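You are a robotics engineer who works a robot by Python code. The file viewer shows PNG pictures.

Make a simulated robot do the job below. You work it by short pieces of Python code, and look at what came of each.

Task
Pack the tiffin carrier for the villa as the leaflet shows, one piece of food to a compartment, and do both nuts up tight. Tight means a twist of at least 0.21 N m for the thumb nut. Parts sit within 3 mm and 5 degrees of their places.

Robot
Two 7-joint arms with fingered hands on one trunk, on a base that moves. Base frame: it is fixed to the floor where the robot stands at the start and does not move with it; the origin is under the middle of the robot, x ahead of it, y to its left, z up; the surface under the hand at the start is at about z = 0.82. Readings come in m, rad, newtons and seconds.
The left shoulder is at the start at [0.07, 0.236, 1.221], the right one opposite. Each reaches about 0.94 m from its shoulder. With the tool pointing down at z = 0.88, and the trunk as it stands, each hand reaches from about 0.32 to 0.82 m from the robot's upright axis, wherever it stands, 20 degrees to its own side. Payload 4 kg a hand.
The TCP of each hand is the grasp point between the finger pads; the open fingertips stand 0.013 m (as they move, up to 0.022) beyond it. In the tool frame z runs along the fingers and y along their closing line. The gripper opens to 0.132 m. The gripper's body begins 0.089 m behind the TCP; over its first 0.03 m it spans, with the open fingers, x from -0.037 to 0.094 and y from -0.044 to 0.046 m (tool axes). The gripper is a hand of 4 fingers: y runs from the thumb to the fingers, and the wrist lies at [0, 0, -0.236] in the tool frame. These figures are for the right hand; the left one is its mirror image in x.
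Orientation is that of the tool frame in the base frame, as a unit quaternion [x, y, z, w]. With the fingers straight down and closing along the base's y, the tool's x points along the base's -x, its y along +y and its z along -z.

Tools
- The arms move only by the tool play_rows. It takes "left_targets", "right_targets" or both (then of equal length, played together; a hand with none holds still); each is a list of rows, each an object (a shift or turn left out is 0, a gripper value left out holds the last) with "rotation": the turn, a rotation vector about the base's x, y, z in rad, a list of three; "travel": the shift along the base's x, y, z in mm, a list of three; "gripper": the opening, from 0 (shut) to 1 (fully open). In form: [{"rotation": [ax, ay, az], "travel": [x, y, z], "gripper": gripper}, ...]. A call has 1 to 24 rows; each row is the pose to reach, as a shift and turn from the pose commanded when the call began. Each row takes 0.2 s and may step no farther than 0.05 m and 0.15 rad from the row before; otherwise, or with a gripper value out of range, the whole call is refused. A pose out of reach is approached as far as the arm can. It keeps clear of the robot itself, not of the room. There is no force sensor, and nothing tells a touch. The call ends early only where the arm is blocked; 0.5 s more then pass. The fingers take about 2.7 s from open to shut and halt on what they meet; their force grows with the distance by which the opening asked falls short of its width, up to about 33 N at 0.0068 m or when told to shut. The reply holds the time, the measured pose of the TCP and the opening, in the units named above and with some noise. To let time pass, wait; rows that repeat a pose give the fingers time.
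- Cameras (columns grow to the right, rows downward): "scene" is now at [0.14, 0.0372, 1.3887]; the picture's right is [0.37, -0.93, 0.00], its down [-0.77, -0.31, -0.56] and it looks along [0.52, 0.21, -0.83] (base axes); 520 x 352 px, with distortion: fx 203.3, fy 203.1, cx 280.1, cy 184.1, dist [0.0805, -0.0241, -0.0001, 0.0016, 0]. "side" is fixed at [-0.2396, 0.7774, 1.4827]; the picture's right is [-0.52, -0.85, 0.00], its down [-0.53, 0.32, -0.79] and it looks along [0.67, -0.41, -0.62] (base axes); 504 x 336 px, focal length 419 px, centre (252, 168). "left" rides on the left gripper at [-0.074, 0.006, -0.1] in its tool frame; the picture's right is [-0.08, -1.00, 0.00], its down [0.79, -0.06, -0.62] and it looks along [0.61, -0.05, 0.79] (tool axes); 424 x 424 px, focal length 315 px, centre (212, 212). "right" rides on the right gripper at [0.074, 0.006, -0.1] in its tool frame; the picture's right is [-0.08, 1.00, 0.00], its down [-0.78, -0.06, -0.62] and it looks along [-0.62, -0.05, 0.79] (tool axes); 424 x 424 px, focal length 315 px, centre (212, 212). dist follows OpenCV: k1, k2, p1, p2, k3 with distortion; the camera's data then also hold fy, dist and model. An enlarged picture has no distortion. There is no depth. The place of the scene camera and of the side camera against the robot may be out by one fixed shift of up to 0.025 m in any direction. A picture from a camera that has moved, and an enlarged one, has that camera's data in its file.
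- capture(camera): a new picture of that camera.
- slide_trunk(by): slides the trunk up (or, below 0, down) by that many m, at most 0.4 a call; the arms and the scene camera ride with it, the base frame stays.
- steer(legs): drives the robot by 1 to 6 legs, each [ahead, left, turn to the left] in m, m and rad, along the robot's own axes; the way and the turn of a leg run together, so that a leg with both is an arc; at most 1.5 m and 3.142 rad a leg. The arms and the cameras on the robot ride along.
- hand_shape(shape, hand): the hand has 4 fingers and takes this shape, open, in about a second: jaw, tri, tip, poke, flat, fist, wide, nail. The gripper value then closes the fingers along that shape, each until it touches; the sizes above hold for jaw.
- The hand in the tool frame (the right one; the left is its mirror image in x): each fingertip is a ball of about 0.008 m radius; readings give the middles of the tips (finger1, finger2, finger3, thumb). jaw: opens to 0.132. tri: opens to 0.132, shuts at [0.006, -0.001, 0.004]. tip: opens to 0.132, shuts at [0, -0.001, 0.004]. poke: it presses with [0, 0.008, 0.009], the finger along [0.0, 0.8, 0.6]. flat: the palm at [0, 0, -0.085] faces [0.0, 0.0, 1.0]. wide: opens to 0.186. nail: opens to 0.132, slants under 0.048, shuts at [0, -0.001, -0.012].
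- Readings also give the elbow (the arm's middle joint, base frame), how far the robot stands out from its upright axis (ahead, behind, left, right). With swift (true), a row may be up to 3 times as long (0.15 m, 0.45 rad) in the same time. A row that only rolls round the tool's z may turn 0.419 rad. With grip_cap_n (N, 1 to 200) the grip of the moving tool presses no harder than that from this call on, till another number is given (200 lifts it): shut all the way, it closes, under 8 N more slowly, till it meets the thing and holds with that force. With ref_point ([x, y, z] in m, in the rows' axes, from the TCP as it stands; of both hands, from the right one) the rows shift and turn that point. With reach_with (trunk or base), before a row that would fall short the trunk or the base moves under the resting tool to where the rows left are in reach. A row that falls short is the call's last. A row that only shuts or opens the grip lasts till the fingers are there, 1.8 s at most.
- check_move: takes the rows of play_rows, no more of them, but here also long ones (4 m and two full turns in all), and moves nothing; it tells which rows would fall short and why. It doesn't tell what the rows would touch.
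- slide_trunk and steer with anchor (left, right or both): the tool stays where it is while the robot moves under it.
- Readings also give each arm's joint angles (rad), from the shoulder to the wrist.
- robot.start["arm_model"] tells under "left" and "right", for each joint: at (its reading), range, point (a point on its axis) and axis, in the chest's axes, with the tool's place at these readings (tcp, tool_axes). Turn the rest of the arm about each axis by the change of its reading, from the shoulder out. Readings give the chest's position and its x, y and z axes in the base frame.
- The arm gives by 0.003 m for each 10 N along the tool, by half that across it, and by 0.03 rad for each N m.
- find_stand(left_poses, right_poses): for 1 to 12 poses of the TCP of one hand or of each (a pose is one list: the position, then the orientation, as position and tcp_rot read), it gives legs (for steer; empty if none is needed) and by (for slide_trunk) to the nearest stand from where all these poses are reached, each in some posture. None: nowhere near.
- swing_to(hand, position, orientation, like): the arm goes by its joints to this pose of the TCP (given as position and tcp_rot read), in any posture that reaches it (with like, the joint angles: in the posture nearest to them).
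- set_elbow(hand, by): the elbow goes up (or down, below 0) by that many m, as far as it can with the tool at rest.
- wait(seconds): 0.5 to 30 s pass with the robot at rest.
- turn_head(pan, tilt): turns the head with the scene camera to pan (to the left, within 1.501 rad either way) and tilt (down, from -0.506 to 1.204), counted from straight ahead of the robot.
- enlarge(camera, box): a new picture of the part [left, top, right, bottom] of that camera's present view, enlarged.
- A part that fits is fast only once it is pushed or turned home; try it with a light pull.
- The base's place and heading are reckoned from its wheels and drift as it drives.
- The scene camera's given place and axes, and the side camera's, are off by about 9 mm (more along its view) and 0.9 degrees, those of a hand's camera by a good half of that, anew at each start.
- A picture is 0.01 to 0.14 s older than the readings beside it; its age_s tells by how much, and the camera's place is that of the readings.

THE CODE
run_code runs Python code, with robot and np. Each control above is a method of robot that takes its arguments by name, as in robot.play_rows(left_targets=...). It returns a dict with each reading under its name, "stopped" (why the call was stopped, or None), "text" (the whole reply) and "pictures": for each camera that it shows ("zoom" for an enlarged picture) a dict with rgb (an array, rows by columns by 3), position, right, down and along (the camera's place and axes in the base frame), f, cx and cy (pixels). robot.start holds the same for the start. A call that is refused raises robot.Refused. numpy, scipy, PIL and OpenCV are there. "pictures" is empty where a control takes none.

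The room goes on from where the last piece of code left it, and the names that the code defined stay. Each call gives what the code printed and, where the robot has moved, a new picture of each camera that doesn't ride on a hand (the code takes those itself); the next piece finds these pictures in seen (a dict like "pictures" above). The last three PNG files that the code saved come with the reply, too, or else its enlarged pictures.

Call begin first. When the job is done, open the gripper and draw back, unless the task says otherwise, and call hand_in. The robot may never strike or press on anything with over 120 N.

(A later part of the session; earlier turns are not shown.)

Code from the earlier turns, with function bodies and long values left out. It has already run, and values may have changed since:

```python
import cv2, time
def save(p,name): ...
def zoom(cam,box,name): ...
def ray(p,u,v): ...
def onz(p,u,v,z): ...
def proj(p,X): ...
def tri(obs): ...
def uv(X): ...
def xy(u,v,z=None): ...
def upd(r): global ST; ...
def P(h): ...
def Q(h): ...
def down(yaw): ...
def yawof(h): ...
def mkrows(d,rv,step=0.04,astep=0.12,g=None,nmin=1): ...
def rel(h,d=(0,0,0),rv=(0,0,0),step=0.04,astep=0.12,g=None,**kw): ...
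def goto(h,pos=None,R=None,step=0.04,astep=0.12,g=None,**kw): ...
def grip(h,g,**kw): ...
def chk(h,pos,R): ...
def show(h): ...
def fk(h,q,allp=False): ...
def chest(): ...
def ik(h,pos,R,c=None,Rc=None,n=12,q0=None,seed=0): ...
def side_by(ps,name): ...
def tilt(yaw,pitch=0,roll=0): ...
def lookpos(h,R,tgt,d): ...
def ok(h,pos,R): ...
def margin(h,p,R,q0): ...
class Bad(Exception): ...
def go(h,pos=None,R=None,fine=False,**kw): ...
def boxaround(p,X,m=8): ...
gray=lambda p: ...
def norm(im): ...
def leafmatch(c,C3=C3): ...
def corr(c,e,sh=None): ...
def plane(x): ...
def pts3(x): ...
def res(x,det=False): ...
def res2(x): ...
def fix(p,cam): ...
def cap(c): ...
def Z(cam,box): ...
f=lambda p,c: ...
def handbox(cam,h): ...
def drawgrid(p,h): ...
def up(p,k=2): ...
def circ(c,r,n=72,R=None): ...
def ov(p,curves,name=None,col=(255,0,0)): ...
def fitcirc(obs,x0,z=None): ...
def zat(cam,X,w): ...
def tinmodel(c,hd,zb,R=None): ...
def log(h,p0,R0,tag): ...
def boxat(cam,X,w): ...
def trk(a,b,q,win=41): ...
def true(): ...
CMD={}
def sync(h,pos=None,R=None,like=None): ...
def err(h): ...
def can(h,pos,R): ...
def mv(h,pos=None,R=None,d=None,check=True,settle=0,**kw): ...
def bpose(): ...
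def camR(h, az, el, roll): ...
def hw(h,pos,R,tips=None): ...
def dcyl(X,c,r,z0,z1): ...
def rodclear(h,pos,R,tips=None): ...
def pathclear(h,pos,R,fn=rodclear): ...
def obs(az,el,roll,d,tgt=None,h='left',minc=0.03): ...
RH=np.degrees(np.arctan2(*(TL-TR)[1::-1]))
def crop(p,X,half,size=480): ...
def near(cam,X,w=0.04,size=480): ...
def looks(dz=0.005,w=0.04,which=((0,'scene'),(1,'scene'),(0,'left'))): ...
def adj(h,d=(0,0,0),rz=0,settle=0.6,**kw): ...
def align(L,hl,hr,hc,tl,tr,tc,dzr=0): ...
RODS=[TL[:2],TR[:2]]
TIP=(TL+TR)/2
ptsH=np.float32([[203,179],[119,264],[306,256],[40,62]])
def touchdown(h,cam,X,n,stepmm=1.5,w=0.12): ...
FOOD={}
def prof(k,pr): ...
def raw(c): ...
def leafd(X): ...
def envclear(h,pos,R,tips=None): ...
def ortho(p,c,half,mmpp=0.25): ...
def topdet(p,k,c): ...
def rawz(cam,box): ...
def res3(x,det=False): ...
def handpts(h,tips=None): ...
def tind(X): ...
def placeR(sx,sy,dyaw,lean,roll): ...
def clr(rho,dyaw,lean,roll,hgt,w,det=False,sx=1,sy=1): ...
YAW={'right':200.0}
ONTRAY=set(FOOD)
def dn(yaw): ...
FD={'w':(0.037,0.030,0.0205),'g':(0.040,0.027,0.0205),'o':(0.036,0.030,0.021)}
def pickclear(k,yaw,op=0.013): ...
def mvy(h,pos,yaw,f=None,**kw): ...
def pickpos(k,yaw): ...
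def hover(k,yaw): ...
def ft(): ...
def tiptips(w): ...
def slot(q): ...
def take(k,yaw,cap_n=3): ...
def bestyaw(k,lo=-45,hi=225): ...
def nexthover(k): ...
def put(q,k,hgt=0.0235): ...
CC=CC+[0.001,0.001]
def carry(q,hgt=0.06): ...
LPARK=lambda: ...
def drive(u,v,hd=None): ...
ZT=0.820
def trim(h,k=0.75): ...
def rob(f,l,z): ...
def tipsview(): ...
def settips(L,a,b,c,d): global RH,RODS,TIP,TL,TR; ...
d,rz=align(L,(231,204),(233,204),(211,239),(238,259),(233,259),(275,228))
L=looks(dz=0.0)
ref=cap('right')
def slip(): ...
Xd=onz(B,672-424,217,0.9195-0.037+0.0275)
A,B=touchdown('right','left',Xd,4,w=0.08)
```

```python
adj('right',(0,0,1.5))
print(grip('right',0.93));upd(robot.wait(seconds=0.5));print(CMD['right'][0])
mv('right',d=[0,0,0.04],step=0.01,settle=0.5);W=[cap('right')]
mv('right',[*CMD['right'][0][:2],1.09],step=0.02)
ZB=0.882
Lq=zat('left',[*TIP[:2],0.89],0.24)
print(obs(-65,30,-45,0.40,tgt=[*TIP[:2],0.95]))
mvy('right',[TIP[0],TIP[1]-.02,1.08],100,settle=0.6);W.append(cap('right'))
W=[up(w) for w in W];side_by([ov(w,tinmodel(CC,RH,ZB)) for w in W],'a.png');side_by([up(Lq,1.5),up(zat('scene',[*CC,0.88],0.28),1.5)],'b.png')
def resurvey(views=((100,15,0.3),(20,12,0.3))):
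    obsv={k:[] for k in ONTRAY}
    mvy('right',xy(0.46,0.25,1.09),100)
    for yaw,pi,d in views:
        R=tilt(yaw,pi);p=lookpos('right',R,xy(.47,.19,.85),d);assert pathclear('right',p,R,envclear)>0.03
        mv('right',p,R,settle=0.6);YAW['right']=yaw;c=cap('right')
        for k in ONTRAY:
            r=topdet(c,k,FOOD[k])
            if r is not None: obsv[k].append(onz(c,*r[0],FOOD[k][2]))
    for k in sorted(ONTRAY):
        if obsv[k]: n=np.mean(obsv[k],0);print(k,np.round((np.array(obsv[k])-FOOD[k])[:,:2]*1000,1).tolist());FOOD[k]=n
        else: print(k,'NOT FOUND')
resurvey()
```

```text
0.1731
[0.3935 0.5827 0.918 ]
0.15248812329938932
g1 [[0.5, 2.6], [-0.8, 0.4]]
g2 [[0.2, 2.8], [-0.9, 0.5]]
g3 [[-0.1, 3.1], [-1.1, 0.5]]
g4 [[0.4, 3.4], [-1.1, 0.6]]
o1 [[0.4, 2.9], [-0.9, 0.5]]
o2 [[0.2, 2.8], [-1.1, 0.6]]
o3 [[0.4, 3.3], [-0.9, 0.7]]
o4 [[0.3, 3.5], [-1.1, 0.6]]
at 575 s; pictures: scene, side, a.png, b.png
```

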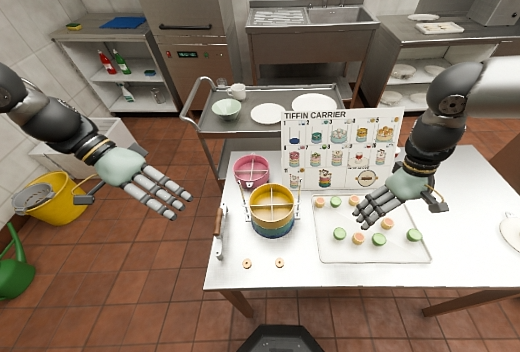

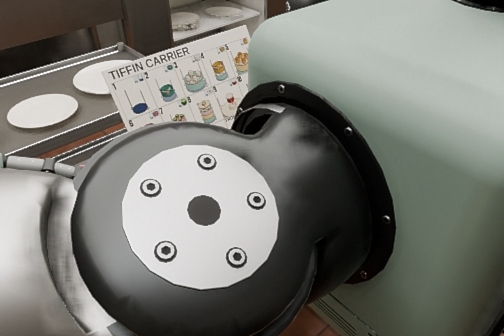

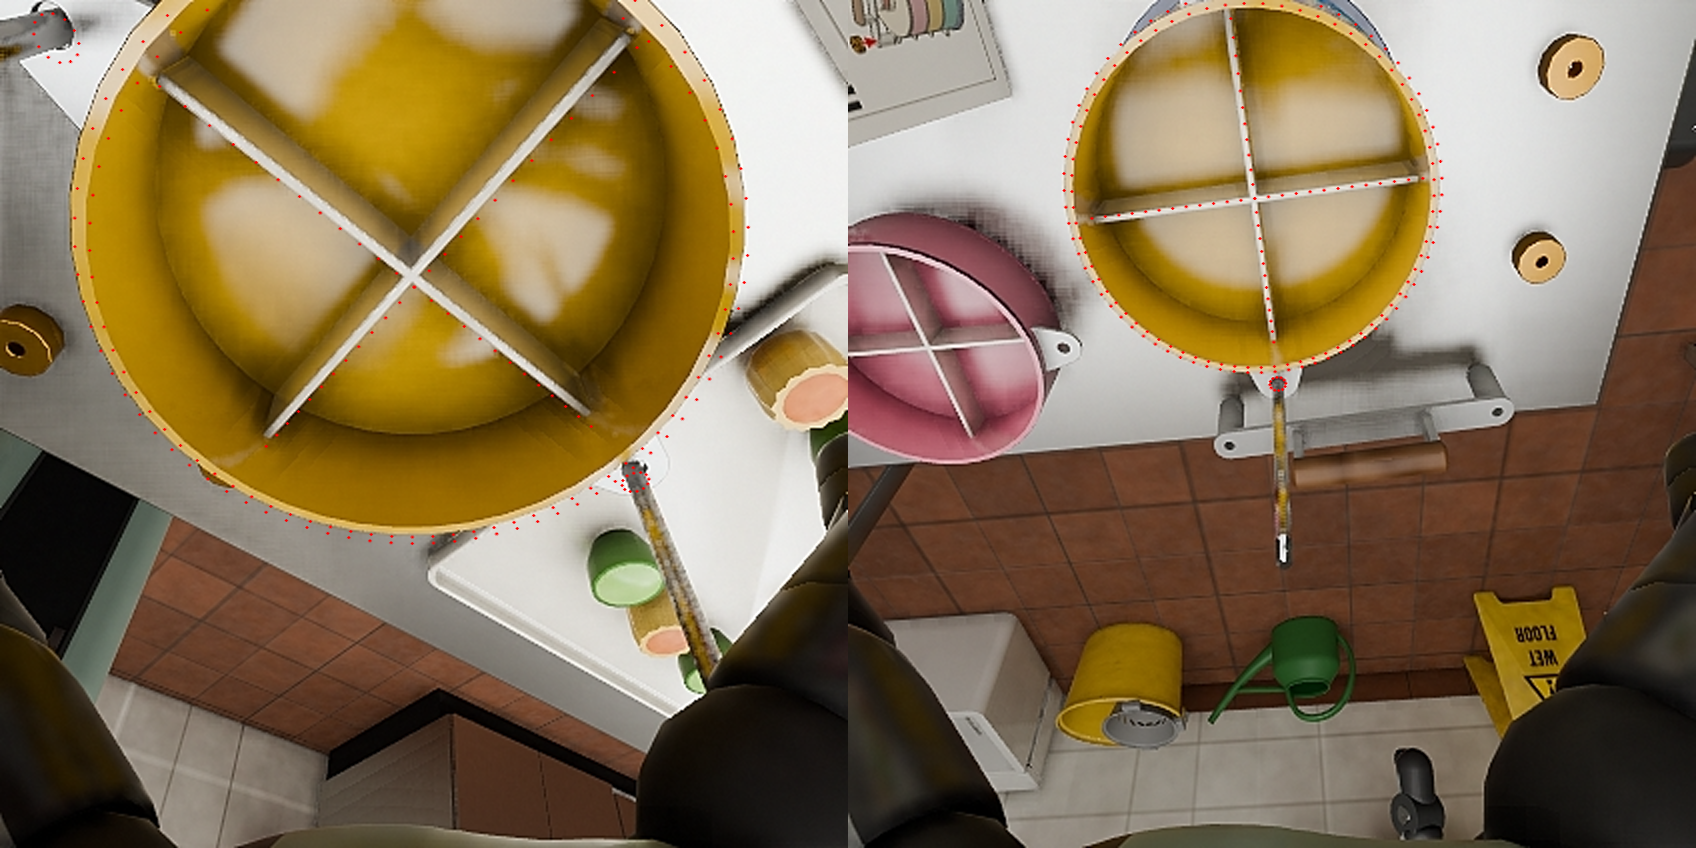

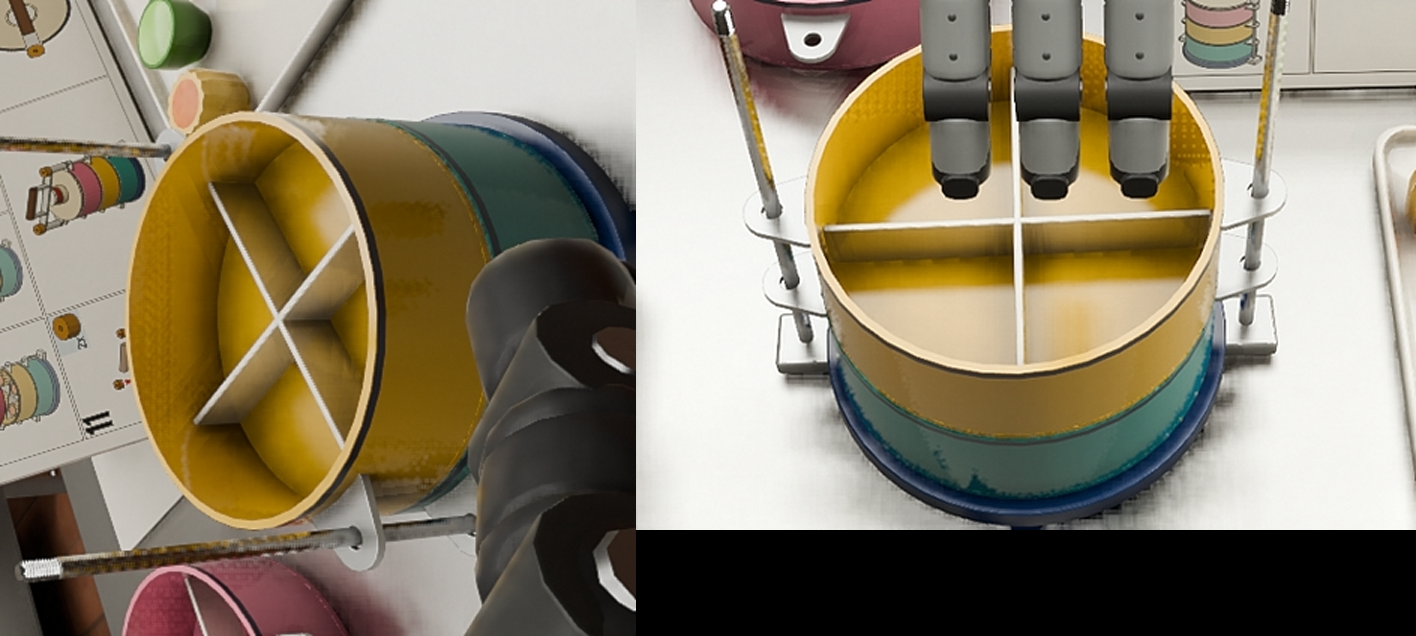

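```python
a=onz(W[0],411,275,ZB+.0275);b=onz(W[1],1253-848,197,ZB+.0275);print(a,b,tri([(W[0],411,275),(W[1],1253-848,197)]))
CC=(a+b)[:2]/2;print(CC)
upd(robot.hand_shape(shape='tip',hand='right'))
def autopick(k):
    y=bestyaw(k);p=pickpos(k,y)
    if CMD['right'][0][2]>1.05: mvy('right',xy(0.47,min(0.28,uv(p)[1]),1.09),(YAW['right']+y)/2,dn)
    im,c=hover(k,y);r=topdet(c,k,FOOD[k])
    if r is None: side_by([im],'a.png');raise Bad('not found')
    n=onz(c,*r[0],FOOD[k][2]);d=n-FOOD[k];print('seen off',np.round(d*1000,1),'trim',trim('right',0.5))
    if np.linalg.norm(d)>0.005: side_by([im],'a.png');raise Bad('moved')
    FOOD[k]=FOOD[k]+0.7*d
    return take(k,y)
for k in ['o1','o2','o3','o4']: bestyaw(k)
T=autopick('o1');c=carry((1,1))
side_by([T[1],T[2],ov(up(c,1.5),tinmodel(CC,RH,ZB))],'a.png')
```

```text
[0.3966 0.5873 0.9095] [0.3957 0.5839 0.9095] (array([0.3954, 0.5856, 0.9048]), [0.0002, 0.0002])
[0.3961 0.5856]
o1 best (np.float64(0.023082084552449256), 110)
o2 best (np.float64(0.035468711547220665), 90)
o3 best (np.float64(0.022540458632307792), 65)
o4 best (np.float64(0.021644685416506056), 90)
o1 best (np.float64(0.023082084552449256), 110)
seen off [0.3 0.9 0. ] trim [-2.7 -1.1  0.5]
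o1 w 0.0331 0.0331 [[96.0, -7.0], [24.0, 5.0], [90.0, -4.0], [-26.0, 2.0]] (array([ 1.8,  0.6, -0.7]), array([-0.4,  0.3,  2.4]))
clear 0.0073
0.0331 [[96.0, -7.0], [24.0, 5.0], [90.0, -4.0], [-26.0, 2.0]] (array([-1.3,  1.8, -1.4]), array([ 0.1, -2.8, -2.4]))
at 603 s; pictures: scene, side, a.png
```

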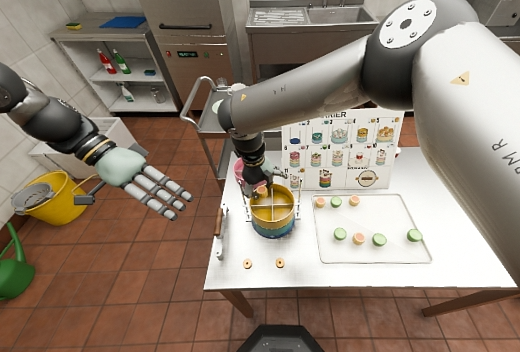

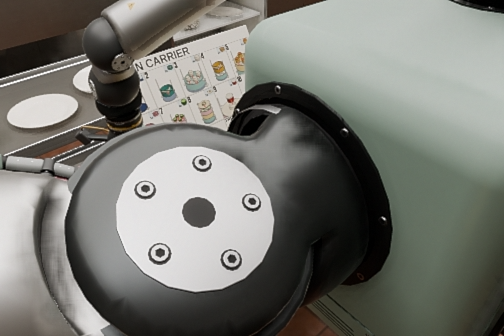

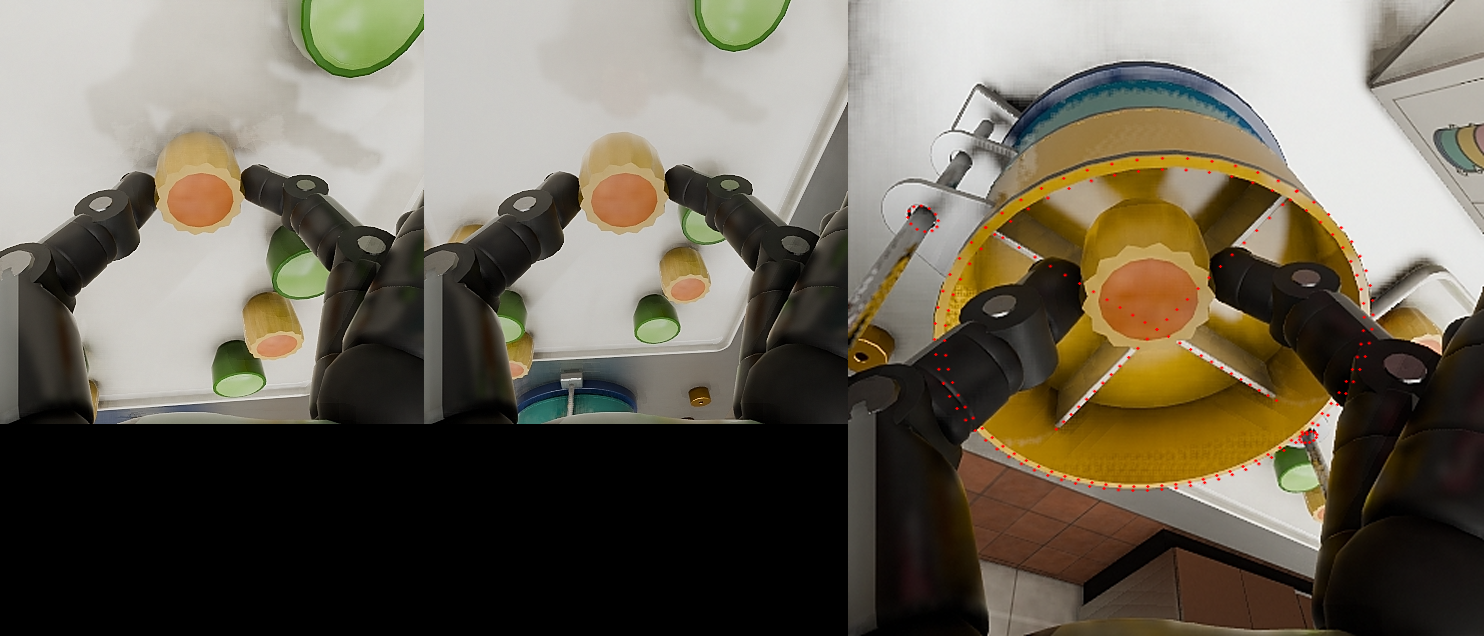

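```python
U=put((1,1),'o1',0.024);T=autopick('o2');c=carry((-1,1))
side_by(U,'a.png');side_by([T[1],T[2],ov(up(c,1.5),tinmodel(CC,RH,ZB))],'b.png')
```

```text
down [-0.4   1.6  -0.25] (array([ 2.1,  0.7, -0.7]), array([ 0.1, -2.8, -2.4])) 0.0331 [[96.0, -7.0], [24.0, 5.0], [90.0, -4.0], [-26.0, 2.0]]
open 0.0388 [[100.0, -11.0], [26.0, 5.0], [100.0, -10.0], [-29.0, 4.0]]
o2 best (np.float64(0.035468711547220665), 90)
seen off [-1.2  0.6  0. ] trim [ 2.2  1.6 -0.7]
o2 w 0.0309 0.0309 [[91.0, -3.0], [24.0, 5.0], [92.0, -4.0], [-26.0, 4.0]] (array([-1.7, -1.3,  0.7]), array([-1.5, -3.8, -1.4]))
clear 0.0079
0.0308 [[91.0, -3.0], [24.0, 5.0], [92.0, -4.0], [-26.0, 4.0]] (array([-0. , -0.5, -0.9]), array([ 2.4,  2.5, -3.5]))
at 639 s; pictures: scene, side, a.png, b.png
```

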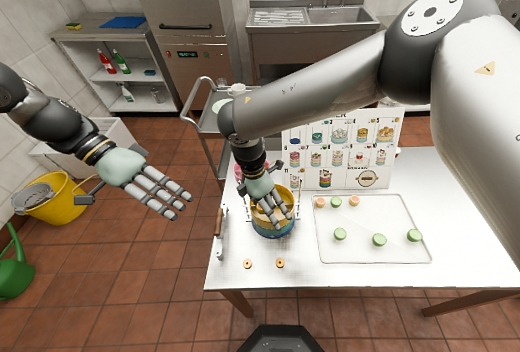

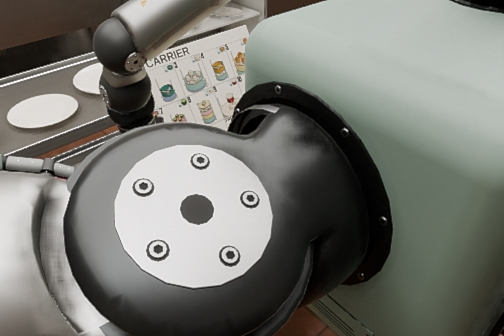

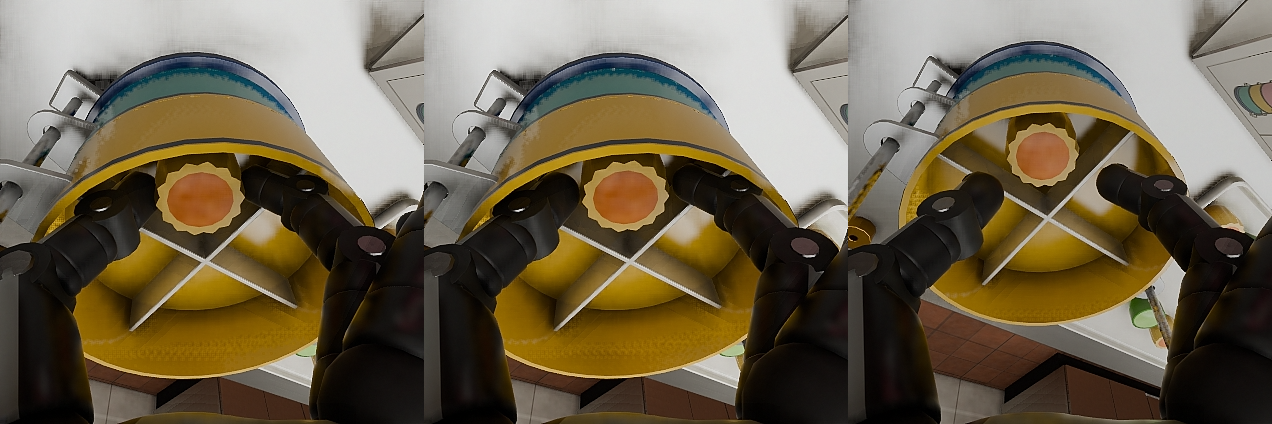

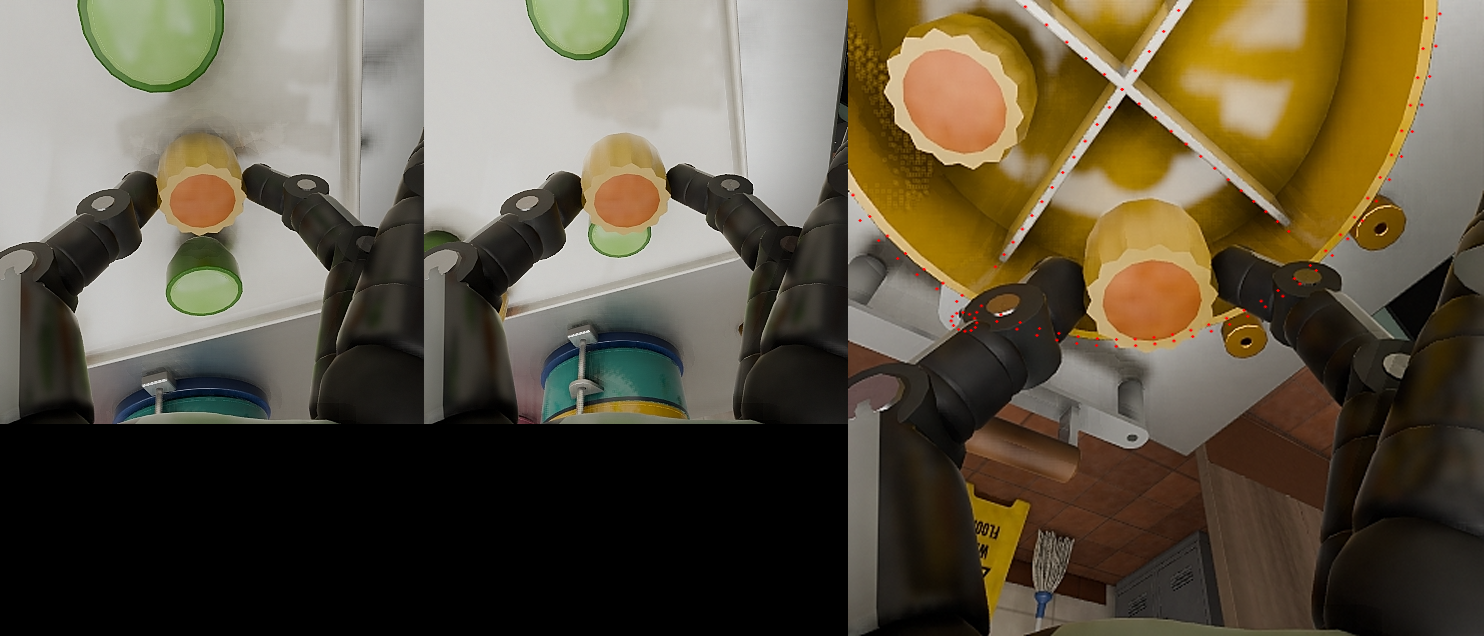

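```python
def autopick(k):
    y=bestyaw(k);p=pickpos(k,y)
    if CMD['right'][0][2]>1.05: mvy('right',xy(0.47,min(0.28,uv(p)[1]),1.09),(YAW['right']+y)/2,dn)
    im,c=hover(k,y);r=topdet(c,k,FOOD[k])
    if r is None: side_by([im],'a.png');raise Bad('not found')
    n=onz(c,*r[0],FOOD[k][2]);d=n-FOOD[k];print('seen off',np.round(d*1000,1),'trim',trim('right',0.25))
    if np.linalg.norm(d)>0.005: side_by([im],'a.png');raise Bad('moved')
    FOOD[k]=FOOD[k]+0.6*d
    return take(k,y)
U=put((-1,1),'o2',0.024);T=autopick('o3');c=carry((-1,-1))
side_by(U,'a.png');side_by([T[1],T[2],ov(up(c,1.5),tinmodel(CC,RH,ZB))],'b.png')
```

```text
down [-0.55  0.4   0.5 ] (array([0.1, 0.6, 0.2]), array([-5.2,  4.8, -0.9])) 0.0305 [[91.0, -3.0], [24.0, 5.0], [92.0, -4.0], [-25.0, 4.0]]
open 0.0379 [[96.0, -7.0], [26.0, 5.0], [100.0, -11.0], [-27.0, 3.0]]
o3 best (np.float64(0.02577602523269814), 140)
Traceback (most recent call last):
  File "code81", line 11, in <module>
    U=put((-1,1),'o2',0.024);T=autopick('o3');c=carry((-1,-1))
                               ~~~~~~~~^^^^^^
  File "code81", line 6, in autopick
    if r is None: side_by([im],'a.png');raise Bad('not found')
                                        ^^^^^^^^^^^^^^^^^^^^^^
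Bad: not found
at 655 s; pictures: scene, side, a.png
```

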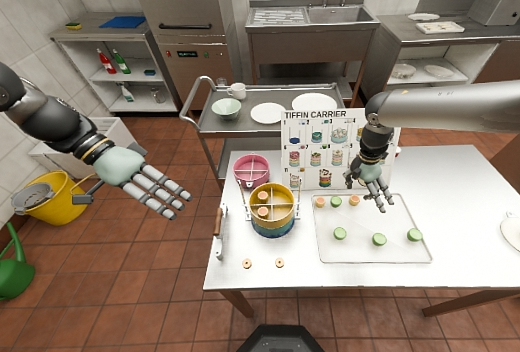

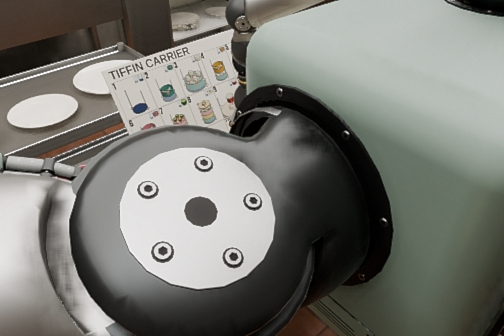

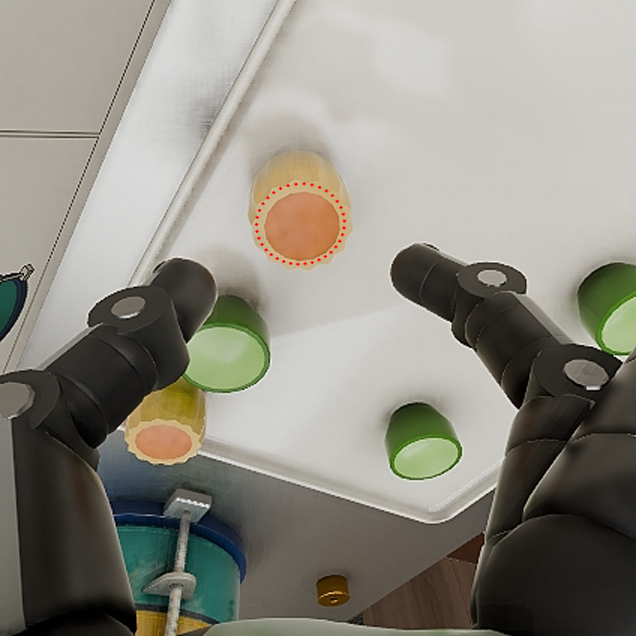

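```python
print(err('right'));upd(robot.wait(seconds=1));print(err('right'))
y=140;sync('right',pickpos('o3',y)+[0,0,0.055],dn(y));upd(robot.wait(seconds=1));print(err('right'))
mv('right',pickpos('o3',y)+[0,0,0.04],step=0.008,settle=0.6);print(err('right'))
side_by(U+[ov(cap('right'),[circ(FOOD['o3'],0.015,36)])],'a.png')
```

```text
(array([2.9, 0.2, 1.4]), array([0.1, 0.2, 1.4]))
(array([1.2, 2.3, 1.7]), array([0.1, 0.2, 1.4]))
(array([-0.2, -1. ,  0.7]), array([0.1, 0.2, 1.4]))
(array([0.4, 0.7, 0.6]), array([-1.1,  2.8,  1.4]))
at 659 s; pictures: scene, side, a.png
```

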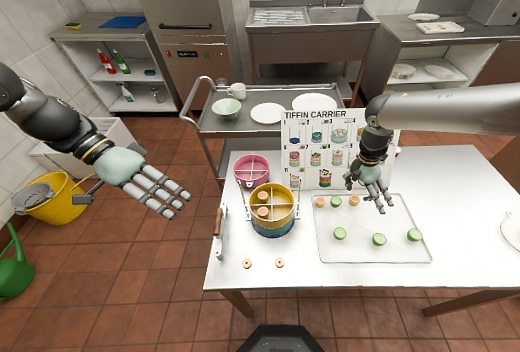

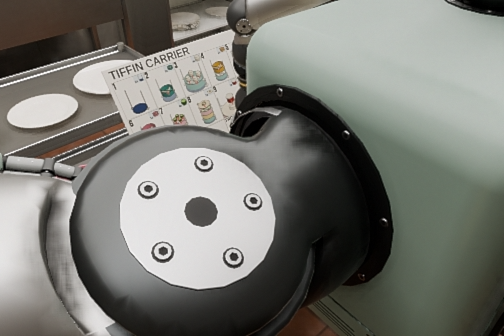

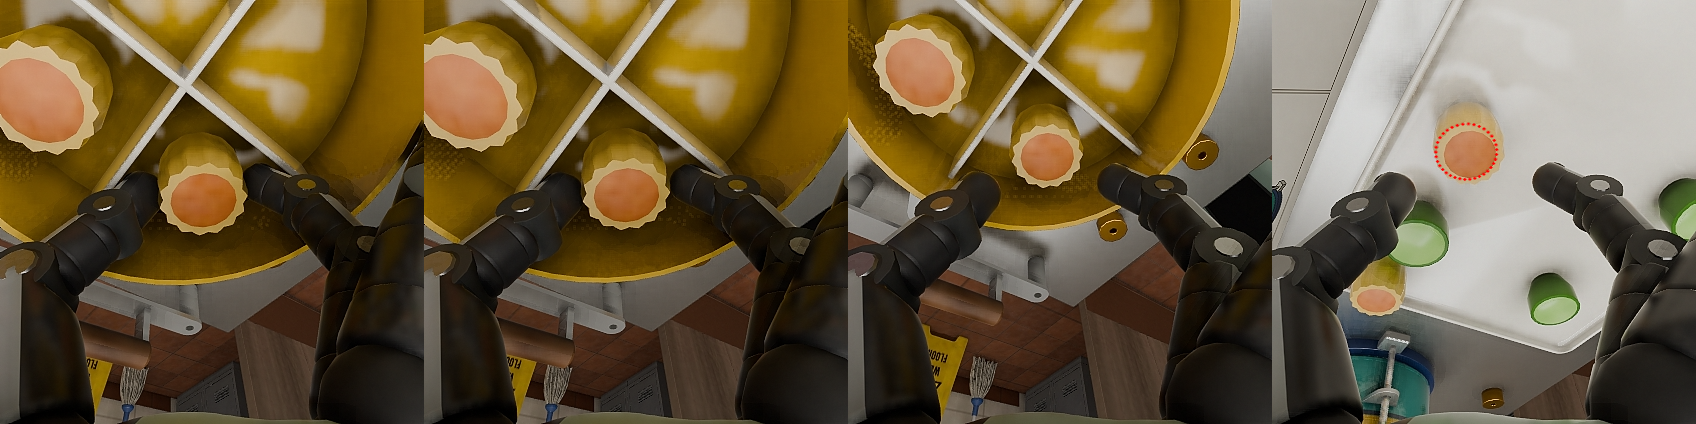

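```python
c=cap('right');n=onz(c,198,154,FOOD['o3'][2]);print((n-FOOD['o3'])*1000);FOOD['o3']+=0.6*(n-FOOD['o3'])
def topdet(p,k,c):
    im,X=ortho(p,c,0.032);im=cv2.GaussianBlur(im,(0,0),1.5);hsv=cv2.cvtColor(im,cv2.COLOR_RGB2HSV_FULL).astype(float);n=im.shape[0]
    H,S,Vv=hsv[...,0]*180/256,hsv[...,1],hsv[...,2];mid=np.s_[n//2-25:n//2+25,n//2-25:n//2+25]
    if k[0]=='o': h0=np.median(H[mid]);m=(H<min(h0+4.5,17))&(S>50)&(Vv>90);ar=np.pi*48**2
    else: v0=np.median(Vv[mid]);m=(H>35)&(H<65)&(S>25)&(Vv>v0*0.83);ar=np.pi*70**2
    m=cv2.morphologyEx(m.astype(np.uint8),cv2.MORPH_OPEN,np.ones((5,5)))
    nl,lab=cv2.connectedComponents(m);l=lab[n//2,n//2]
    if l==0: return None
    cs=max(cv2.findContours((lab==l).astype(np.uint8),cv2.RETR_EXTERNAL,cv2.CHAIN_APPROX_NONE)[0],key=len)
    (cx,cy),(a,b),_=cv2.fitEllipse(cs)
    if abs(a/b-1)>0.1 or not 0.7<cv2.contourArea(cs)/ar<1.35: return None
    Xc=np.array([c[0]-(cy-(n-1)/2)*0.00025,c[1]-(cx-(n-1)/2)*0.00025,c[2]])
    return proj(p,Xc)[0],(a+b)/8
print(topdet(c,'o3',FOOD['o3']))
def hover(k,yaw):
    p=pickpos(k,yaw);grip('right',(FD[k[0]][0]+0.014)/0.132)
    mvy('right',[p[0],p[1],max(CMD['right'][0][2],1.0)],yaw,dn)
    mv('right',p+[0,0,0.075],step=0.03,settle=0.5);sync('right',p+[0,0,0.06],dn(yaw))
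    mv('right',p+[0,0,0.042],step=0.009,settle=0.6)
    c=cap('right');return ov(up(c,1.5),[circ(FOOD[k],0.015 if k[0]!='g' else 0.02,36)]),c
def autopick(k):
    y=bestyaw(k);p=pickpos(k,y)
    if CMD['right'][0][2]>1.05: mvy('right',xy(0.47,min(0.28,uv(p)[1]),1.09),(YAW['right']+y)/2,dn)
    im,c=hover(k,y);r=topdet(c,k,FOOD[k])
    if r is None: side_by([im],'a.png');raise Bad('not found')
    n=onz(c,*r[0],FOOD[k][2]);d=n-FOOD[k];print('seen off',np.round(d*1000,1),err('right'))
    if np.linalg.norm(d)>0.005: side_by([im],'a.png');raise Bad('moved')
    FOOD[k]=FOOD[k]+0.6*d
    return take(k,y)
T=take('o3',y);c=carry((-1,-1))
side_by([T[1],T[2],ov(up(c,1.5),tinmodel(CC,RH,ZB))],'b.png')
```

```text
[-1.9185 -0.8309  0.    ]
(array([197.5652, 155.1611]), 26.10800266265869)
o3 w 0.0318 0.0318 [[92.0, -4.0], [24.0, 4.0], [90.0, -3.0], [-26.0, 4.0]] (array([ 1.5, -0.8, -0.6]), array([-1.8,  1. ,  3.3]))
mv err right (array([-0. ,  2.9,  4.9]), array([0.1, 2.7, 2. ]))
clear 0.0071
0.0317 [[92.0, -4.0], [24.0, 4.0], [90.0, -3.0], [-26.0, 4.0]] (array([-0.9,  1.8,  1.9]), array([1.8, 3.6, 2. ]))
at 676 s; pictures: scene, side, b.png
```

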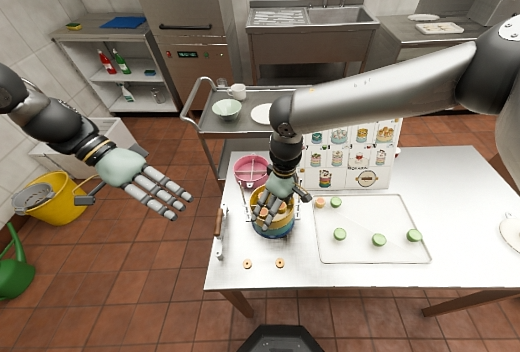

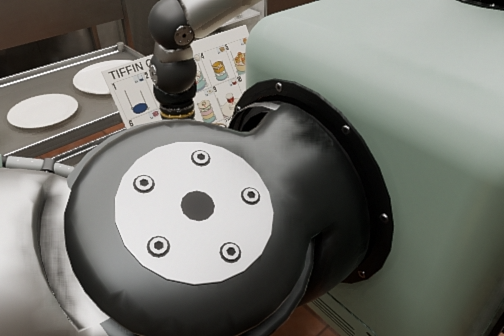

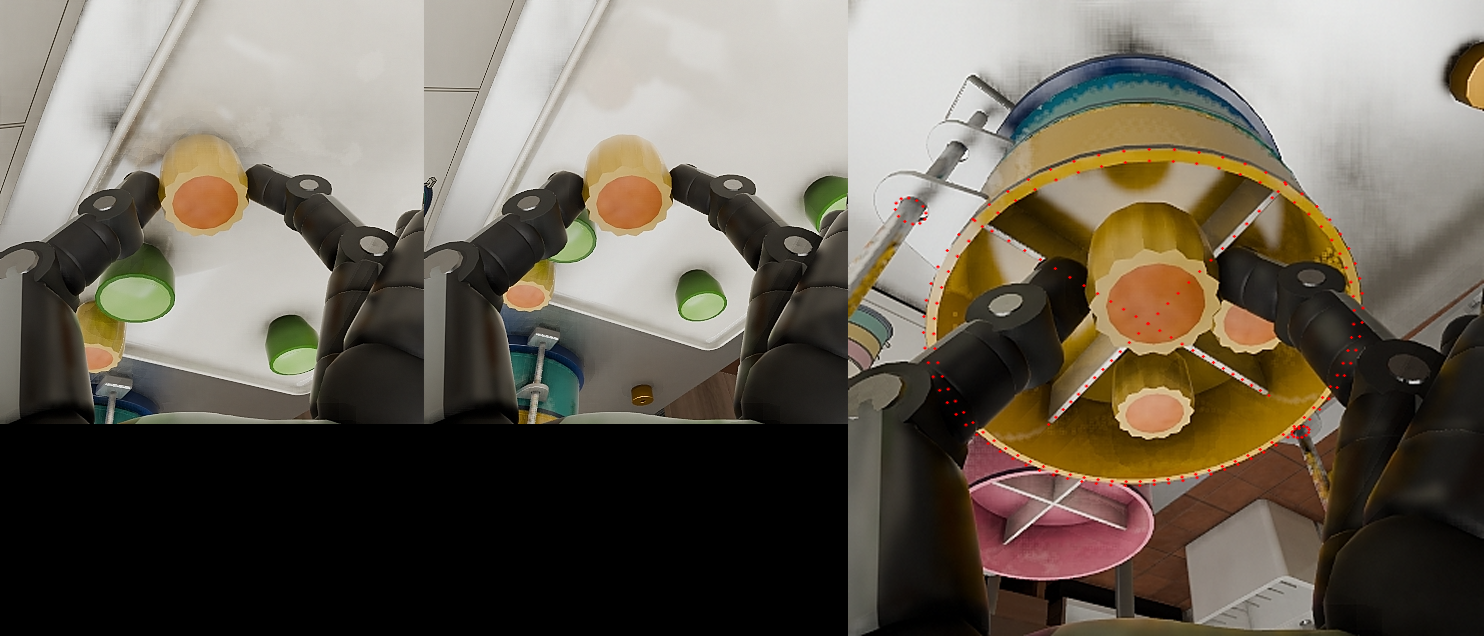

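```python
U=put((-1,-1),'o3',0.024);T=autopick('o4');c=carry((1,-1))
side_by(U,'a.png');side_by([T[1],T[2],ov(up(c,1.5),tinmodel(CC,RH,ZB))],'b.png')
```

```text
down [-0.3  1.3  1.2] (array([-0.9,  0.1, -0.4]), array([0.1, 2.7, 2. ])) 0.0317 [[92.0, -4.0], [24.0, 4.0], [90.0, -3.0], [-26.0, 4.0]]
open 0.0403 [[92.0, -4.0], [28.0, 4.0], [90.0, -3.0], [-28.0, 2.0]]
o4 best (np.float64(0.021644685416506056), 90)
seen off [-0.7  0.6  0. ] (array([ 1.7,  1.3, -0.1]), array([-4.3, -3.8, -1.2]))
o4 w 0.0315 0.0315 [[90.0, -3.0], [24.0, 5.0], [88.0, -2.0], [-26.0, 4.0]] (array([-0.4,  0.4, -0. ]), array([-4.3, -3.8, -1.2]))
clear 0.0064
0.0315 [[90.0, -3.0], [24.0, 5.0], [88.0, -2.0], [-26.0, 4.0]] (array([ 0.4, -1.4,  0.9]), array([-0.6, -3.3,  4.7]))
at 712 s; pictures: scene, side, a.png, b.png
```

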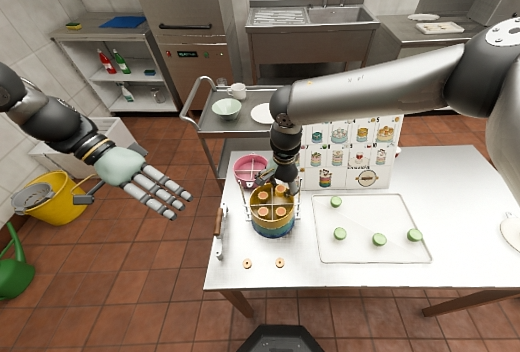

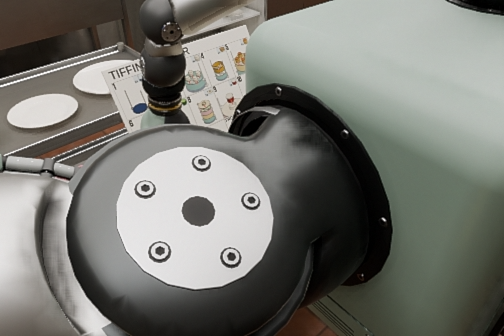

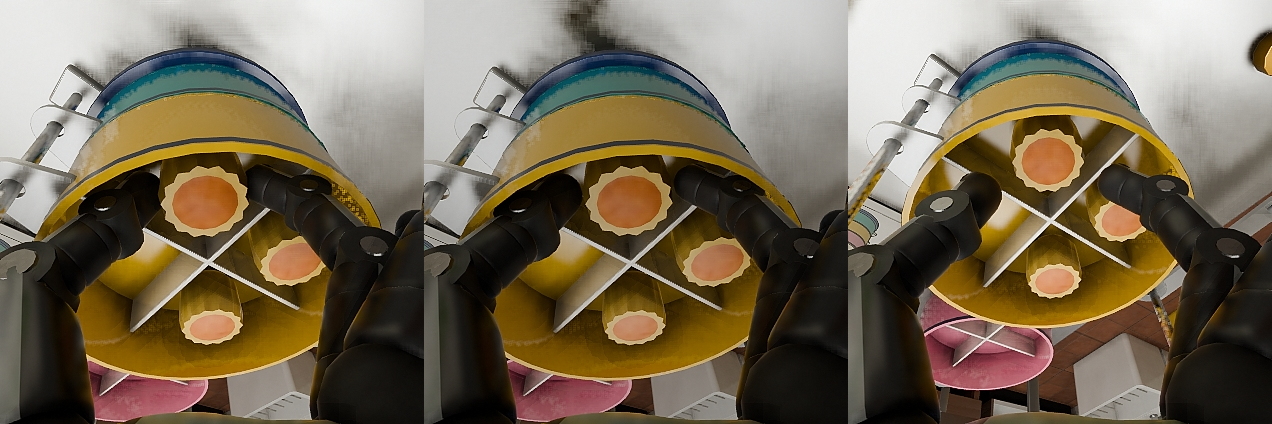

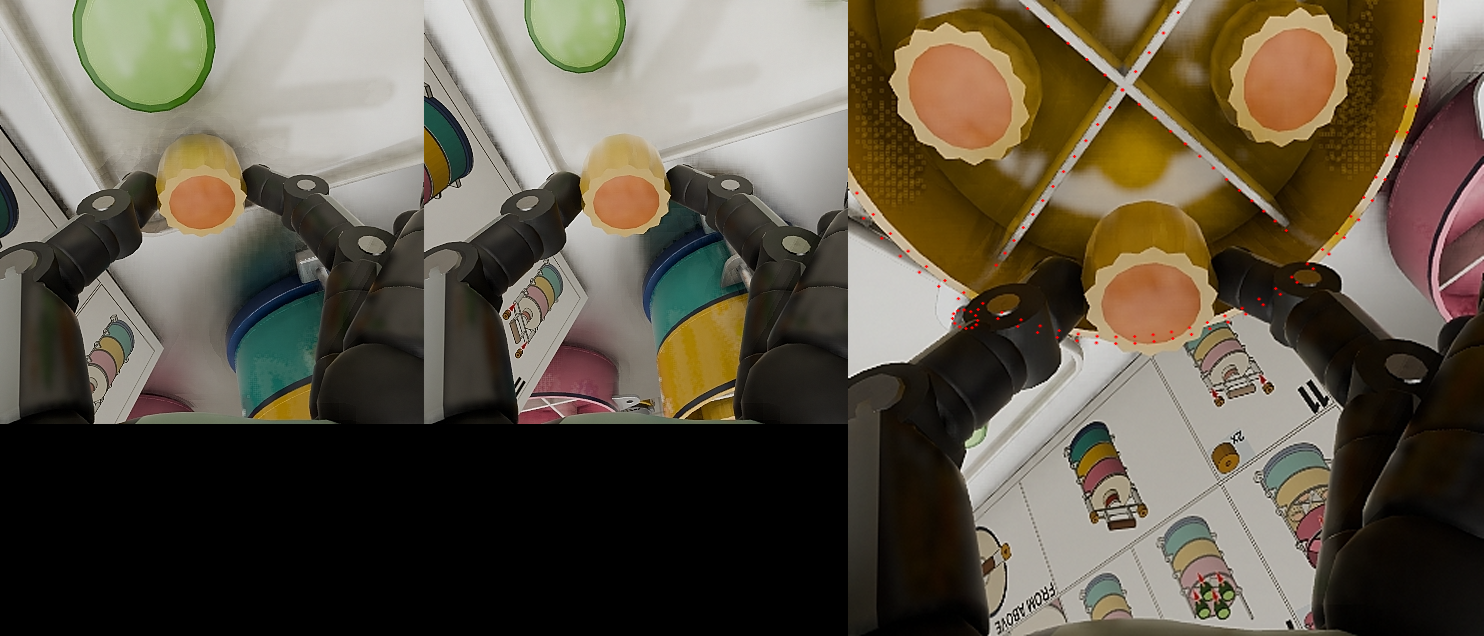

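```python
U=put((1,-1),'o4',0.024)
mvy('right',xy(0.45,0.25,1.15),60,down)
side_by(U+[zat('scene',[*CC,ZB+.03],0.25)],'a.png')
upd(robot.hand_shape(shape='wide',hand='left'))
mv('left',rob(0.5,0.25,1.17),down(170));YAW['left']=170
drive(-0.04,0.36);drive(0.07,0.36)
for h in CMD: sync(h,*CMD[h])
PC=xy(0.70,0.59,0.86);V=[]
def envclear(h,pos,R,tips=None):
    X,r=hw(h,pos,R,tips)
    return min((leafd(X)-r).min(),min((dcyl(X,c,.003,.82,1.04)-r).min() for c in RODS))
for yaw,pi,d in [(100,-10,0.28),(50,-15,0.28),(170,-15,0.29)]:
    R=tilt(yaw,pi);p=lookpos('left',R,PC,d);print(uv(p),p[2],pathclear('left',p,R,envclear),envclear('left',p,R),can('left',p,R)[:100])
```

```text
down [ 0.3  -0.6   1.35] (array([ 0.2, -0.5,  0.5]), array([-2.5, -2.8,  4.7])) 0.0315 [[90.0, -3.0], [24.0, 5.0], [88.0, -2.0], [-26.0, 4.0]]
open 0.0397 [[90.0, -3.0], [27.0, 5.0], [88.0, -2.0], [-30.0, 3.0]]
base [-0.1     0.3507  0.145 ] [-0.0401  0.3625] [(array([-1.7,  0.9, -0.2]), array([-1.2,  6.2, 10. ])), (array([-4. , -2.9,  2.3]), array([0.4, 4. , 2.3]))]
base [0.0056 0.3635 0.146 ] [0.0661 0.3575] [(array([-1.2,  3. , -0.8]), array([-1.2,  6.2,  9. ])), (array([-2.6, -0.8,  1.7]), array([0.2, 2. , 1.3]))]
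[0.6915 0.6643] 0.9963288743649954 0.059857334896482144 0.10110992839217772 every row is in reach
left fingertips at the last pose, as now bent (base frame): [[0.466, 0.772, 1.
[0.7422 0.6364] 1.002291672219628 0.07584903000202034 0.08685253382862348 every row is in reach
left fingertips at the last pose, as now bent (base frame): [[0.559, 0.832, 1.
[0.6349 0.6041] 1.0115072745119895 0.07475609715314135 0.07475609715314135 every row is in reach
left fingertips at the last pose, as now bent (base frame): [[0.489, 0.603, 1.
at 736 s; pictures: scene, side, a.png
```

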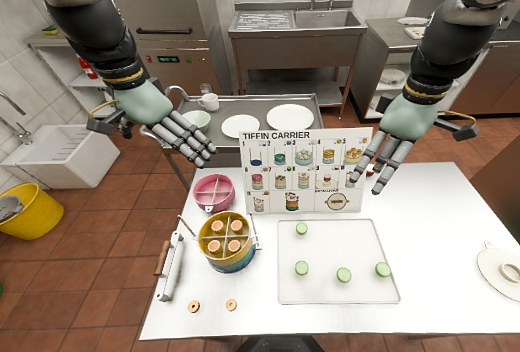

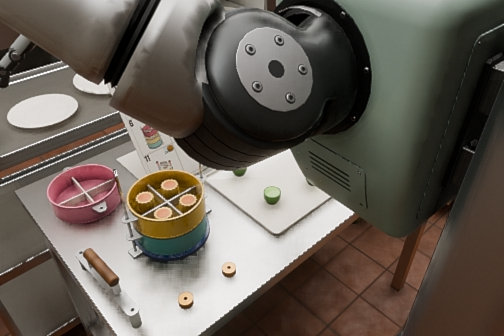

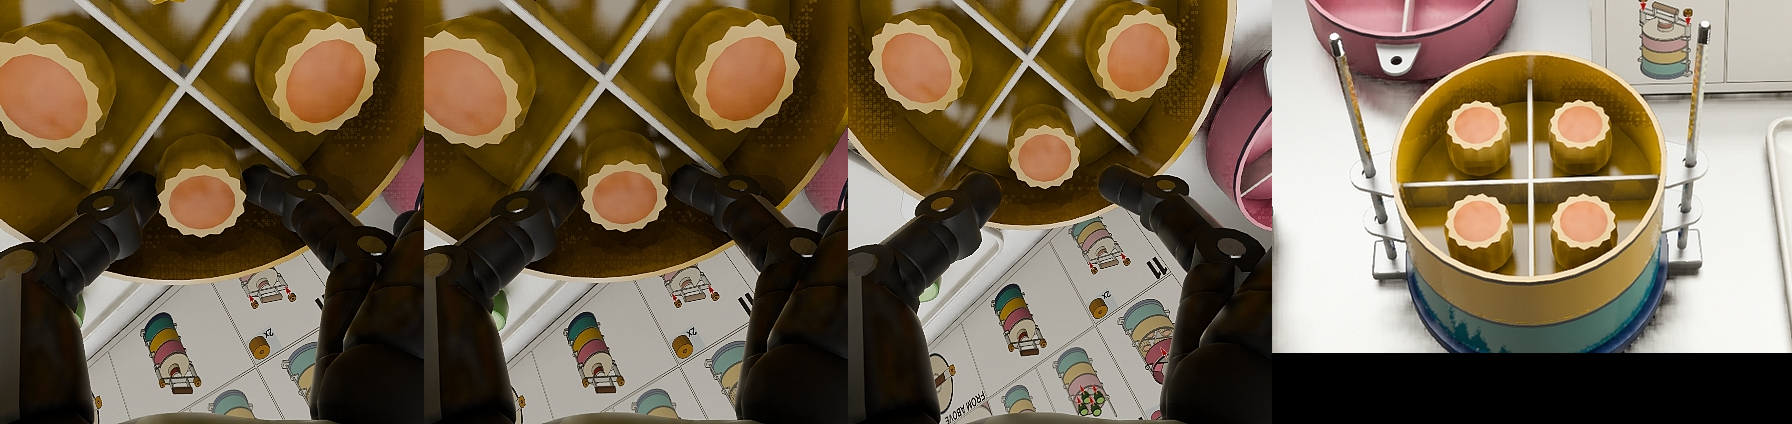

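```python
V=[]
mv('left',xy(0.64,0.64,1.12),down(170))
for yaw,pi,d in [(170,-15,0.29),(70,-12,0.28)]:
    R=tilt(yaw,pi);p=lookpos('left',R,PC,d);pc=pathclear('left',p,R,envclear);print(pc);assert pc>0.03
    mv('left',p,R,settle=0.8);V.append(up(cap('left')));YAW['left']=yaw
side_by(V,'a.png')
```

```text
0.07475609715314135
0.07475609715314135
at 743 s; pictures: scene, side, a.png
```

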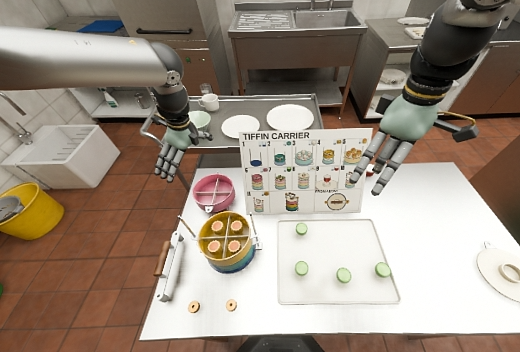

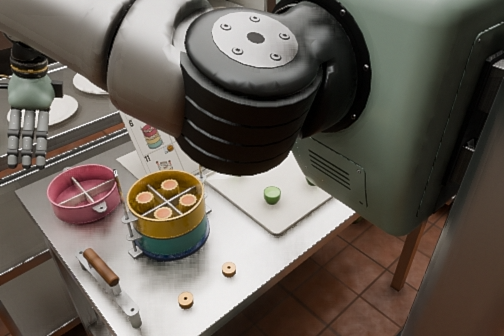

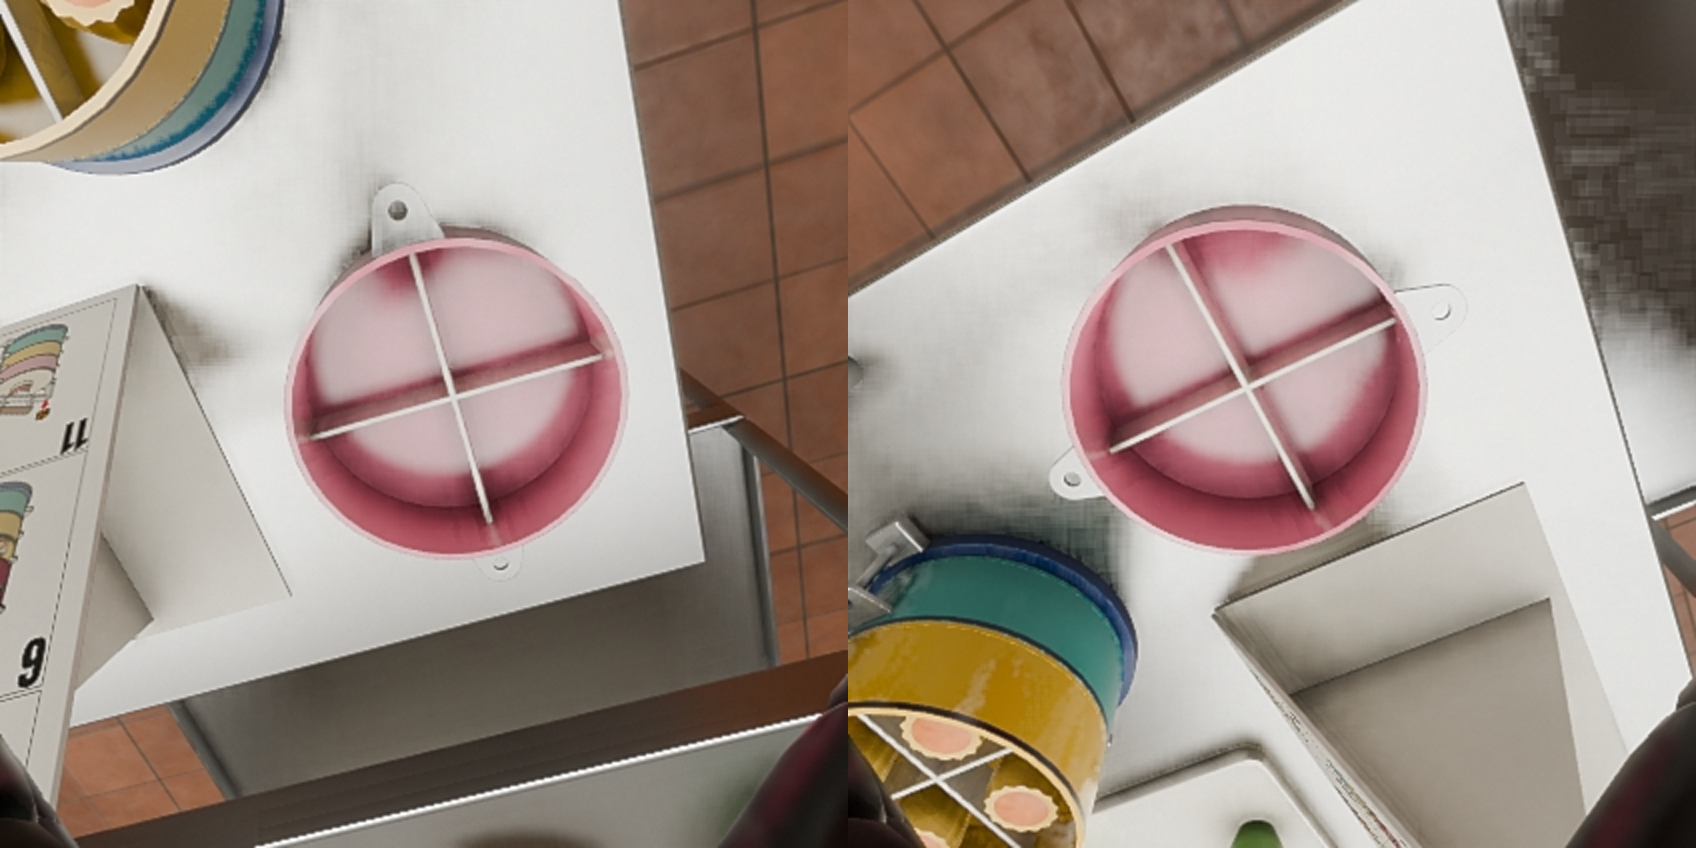

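```python
a=tri([(V[0],398,210),(V[1],1072-848,479)]);b=tri([(V[0],501,564),(V[1],1442-848,310)]);c=tri([(V[0],453,397),(V[1],1247-848,387)]);print(a,b,c,np.linalg.norm(a[0]-b[0]))
l1=tri([(V[0],137,285),(V[1],1214-848,612)])[0];l2=tri([(V[0],291,595),(V[1],1525-848,483)])[0];print('leaf',uv(l1),l1[2],uv(l2),l2[2])
PINK=((a[0]+b[0])/2)[:2];hd=np.degrees(np.arctan2(*(b[0]-a[0])[1::-1]));print(PINK,uv(PINK),hd)
YP=hd+45
X,r=hw('left',[*PINK,0.854],down(YP));print('min v',min(uv(x)[1]-q for x,q in zip(X,r)),envclear('left',[*PINK,0.854],down(YP)),(dcyl(X,CC,0.1,0.82,0.94)-r).min())
mvy('left',[*PINK,0.98],YP)
mv('left',[*PINK,0.90],step=0.015,settle=0.8);print(err('left'))
side_by([ov(up(cap('left')),tinmodel(PINK,hd,ZT))],'a.png')
```

```text
(array([0.4997, 0.6988, 0.8609]), [0.0008, 0.0008]) (array([0.6739, 0.73  , 0.8623]), [0.0005, 0.0005]) (array([0.587 , 0.7143, 0.8473]), [0.0007, 0.0007]) 0.17699306836078857
leaf [0.6103 0.4747] 0.8192731724661031 [0.8019 0.4817] 0.8208952570305517
[0.5868 0.7144] [0.6977 0.6066] 10.150723490947222
min v 0.5265021599189867 0.07587146774826733 0.07447699653259553
(array([-1.7,  0.5, -0.3]), array([ 0. ,  0. , -2.2]))
at 746 s; pictures: scene, side, a.png
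```

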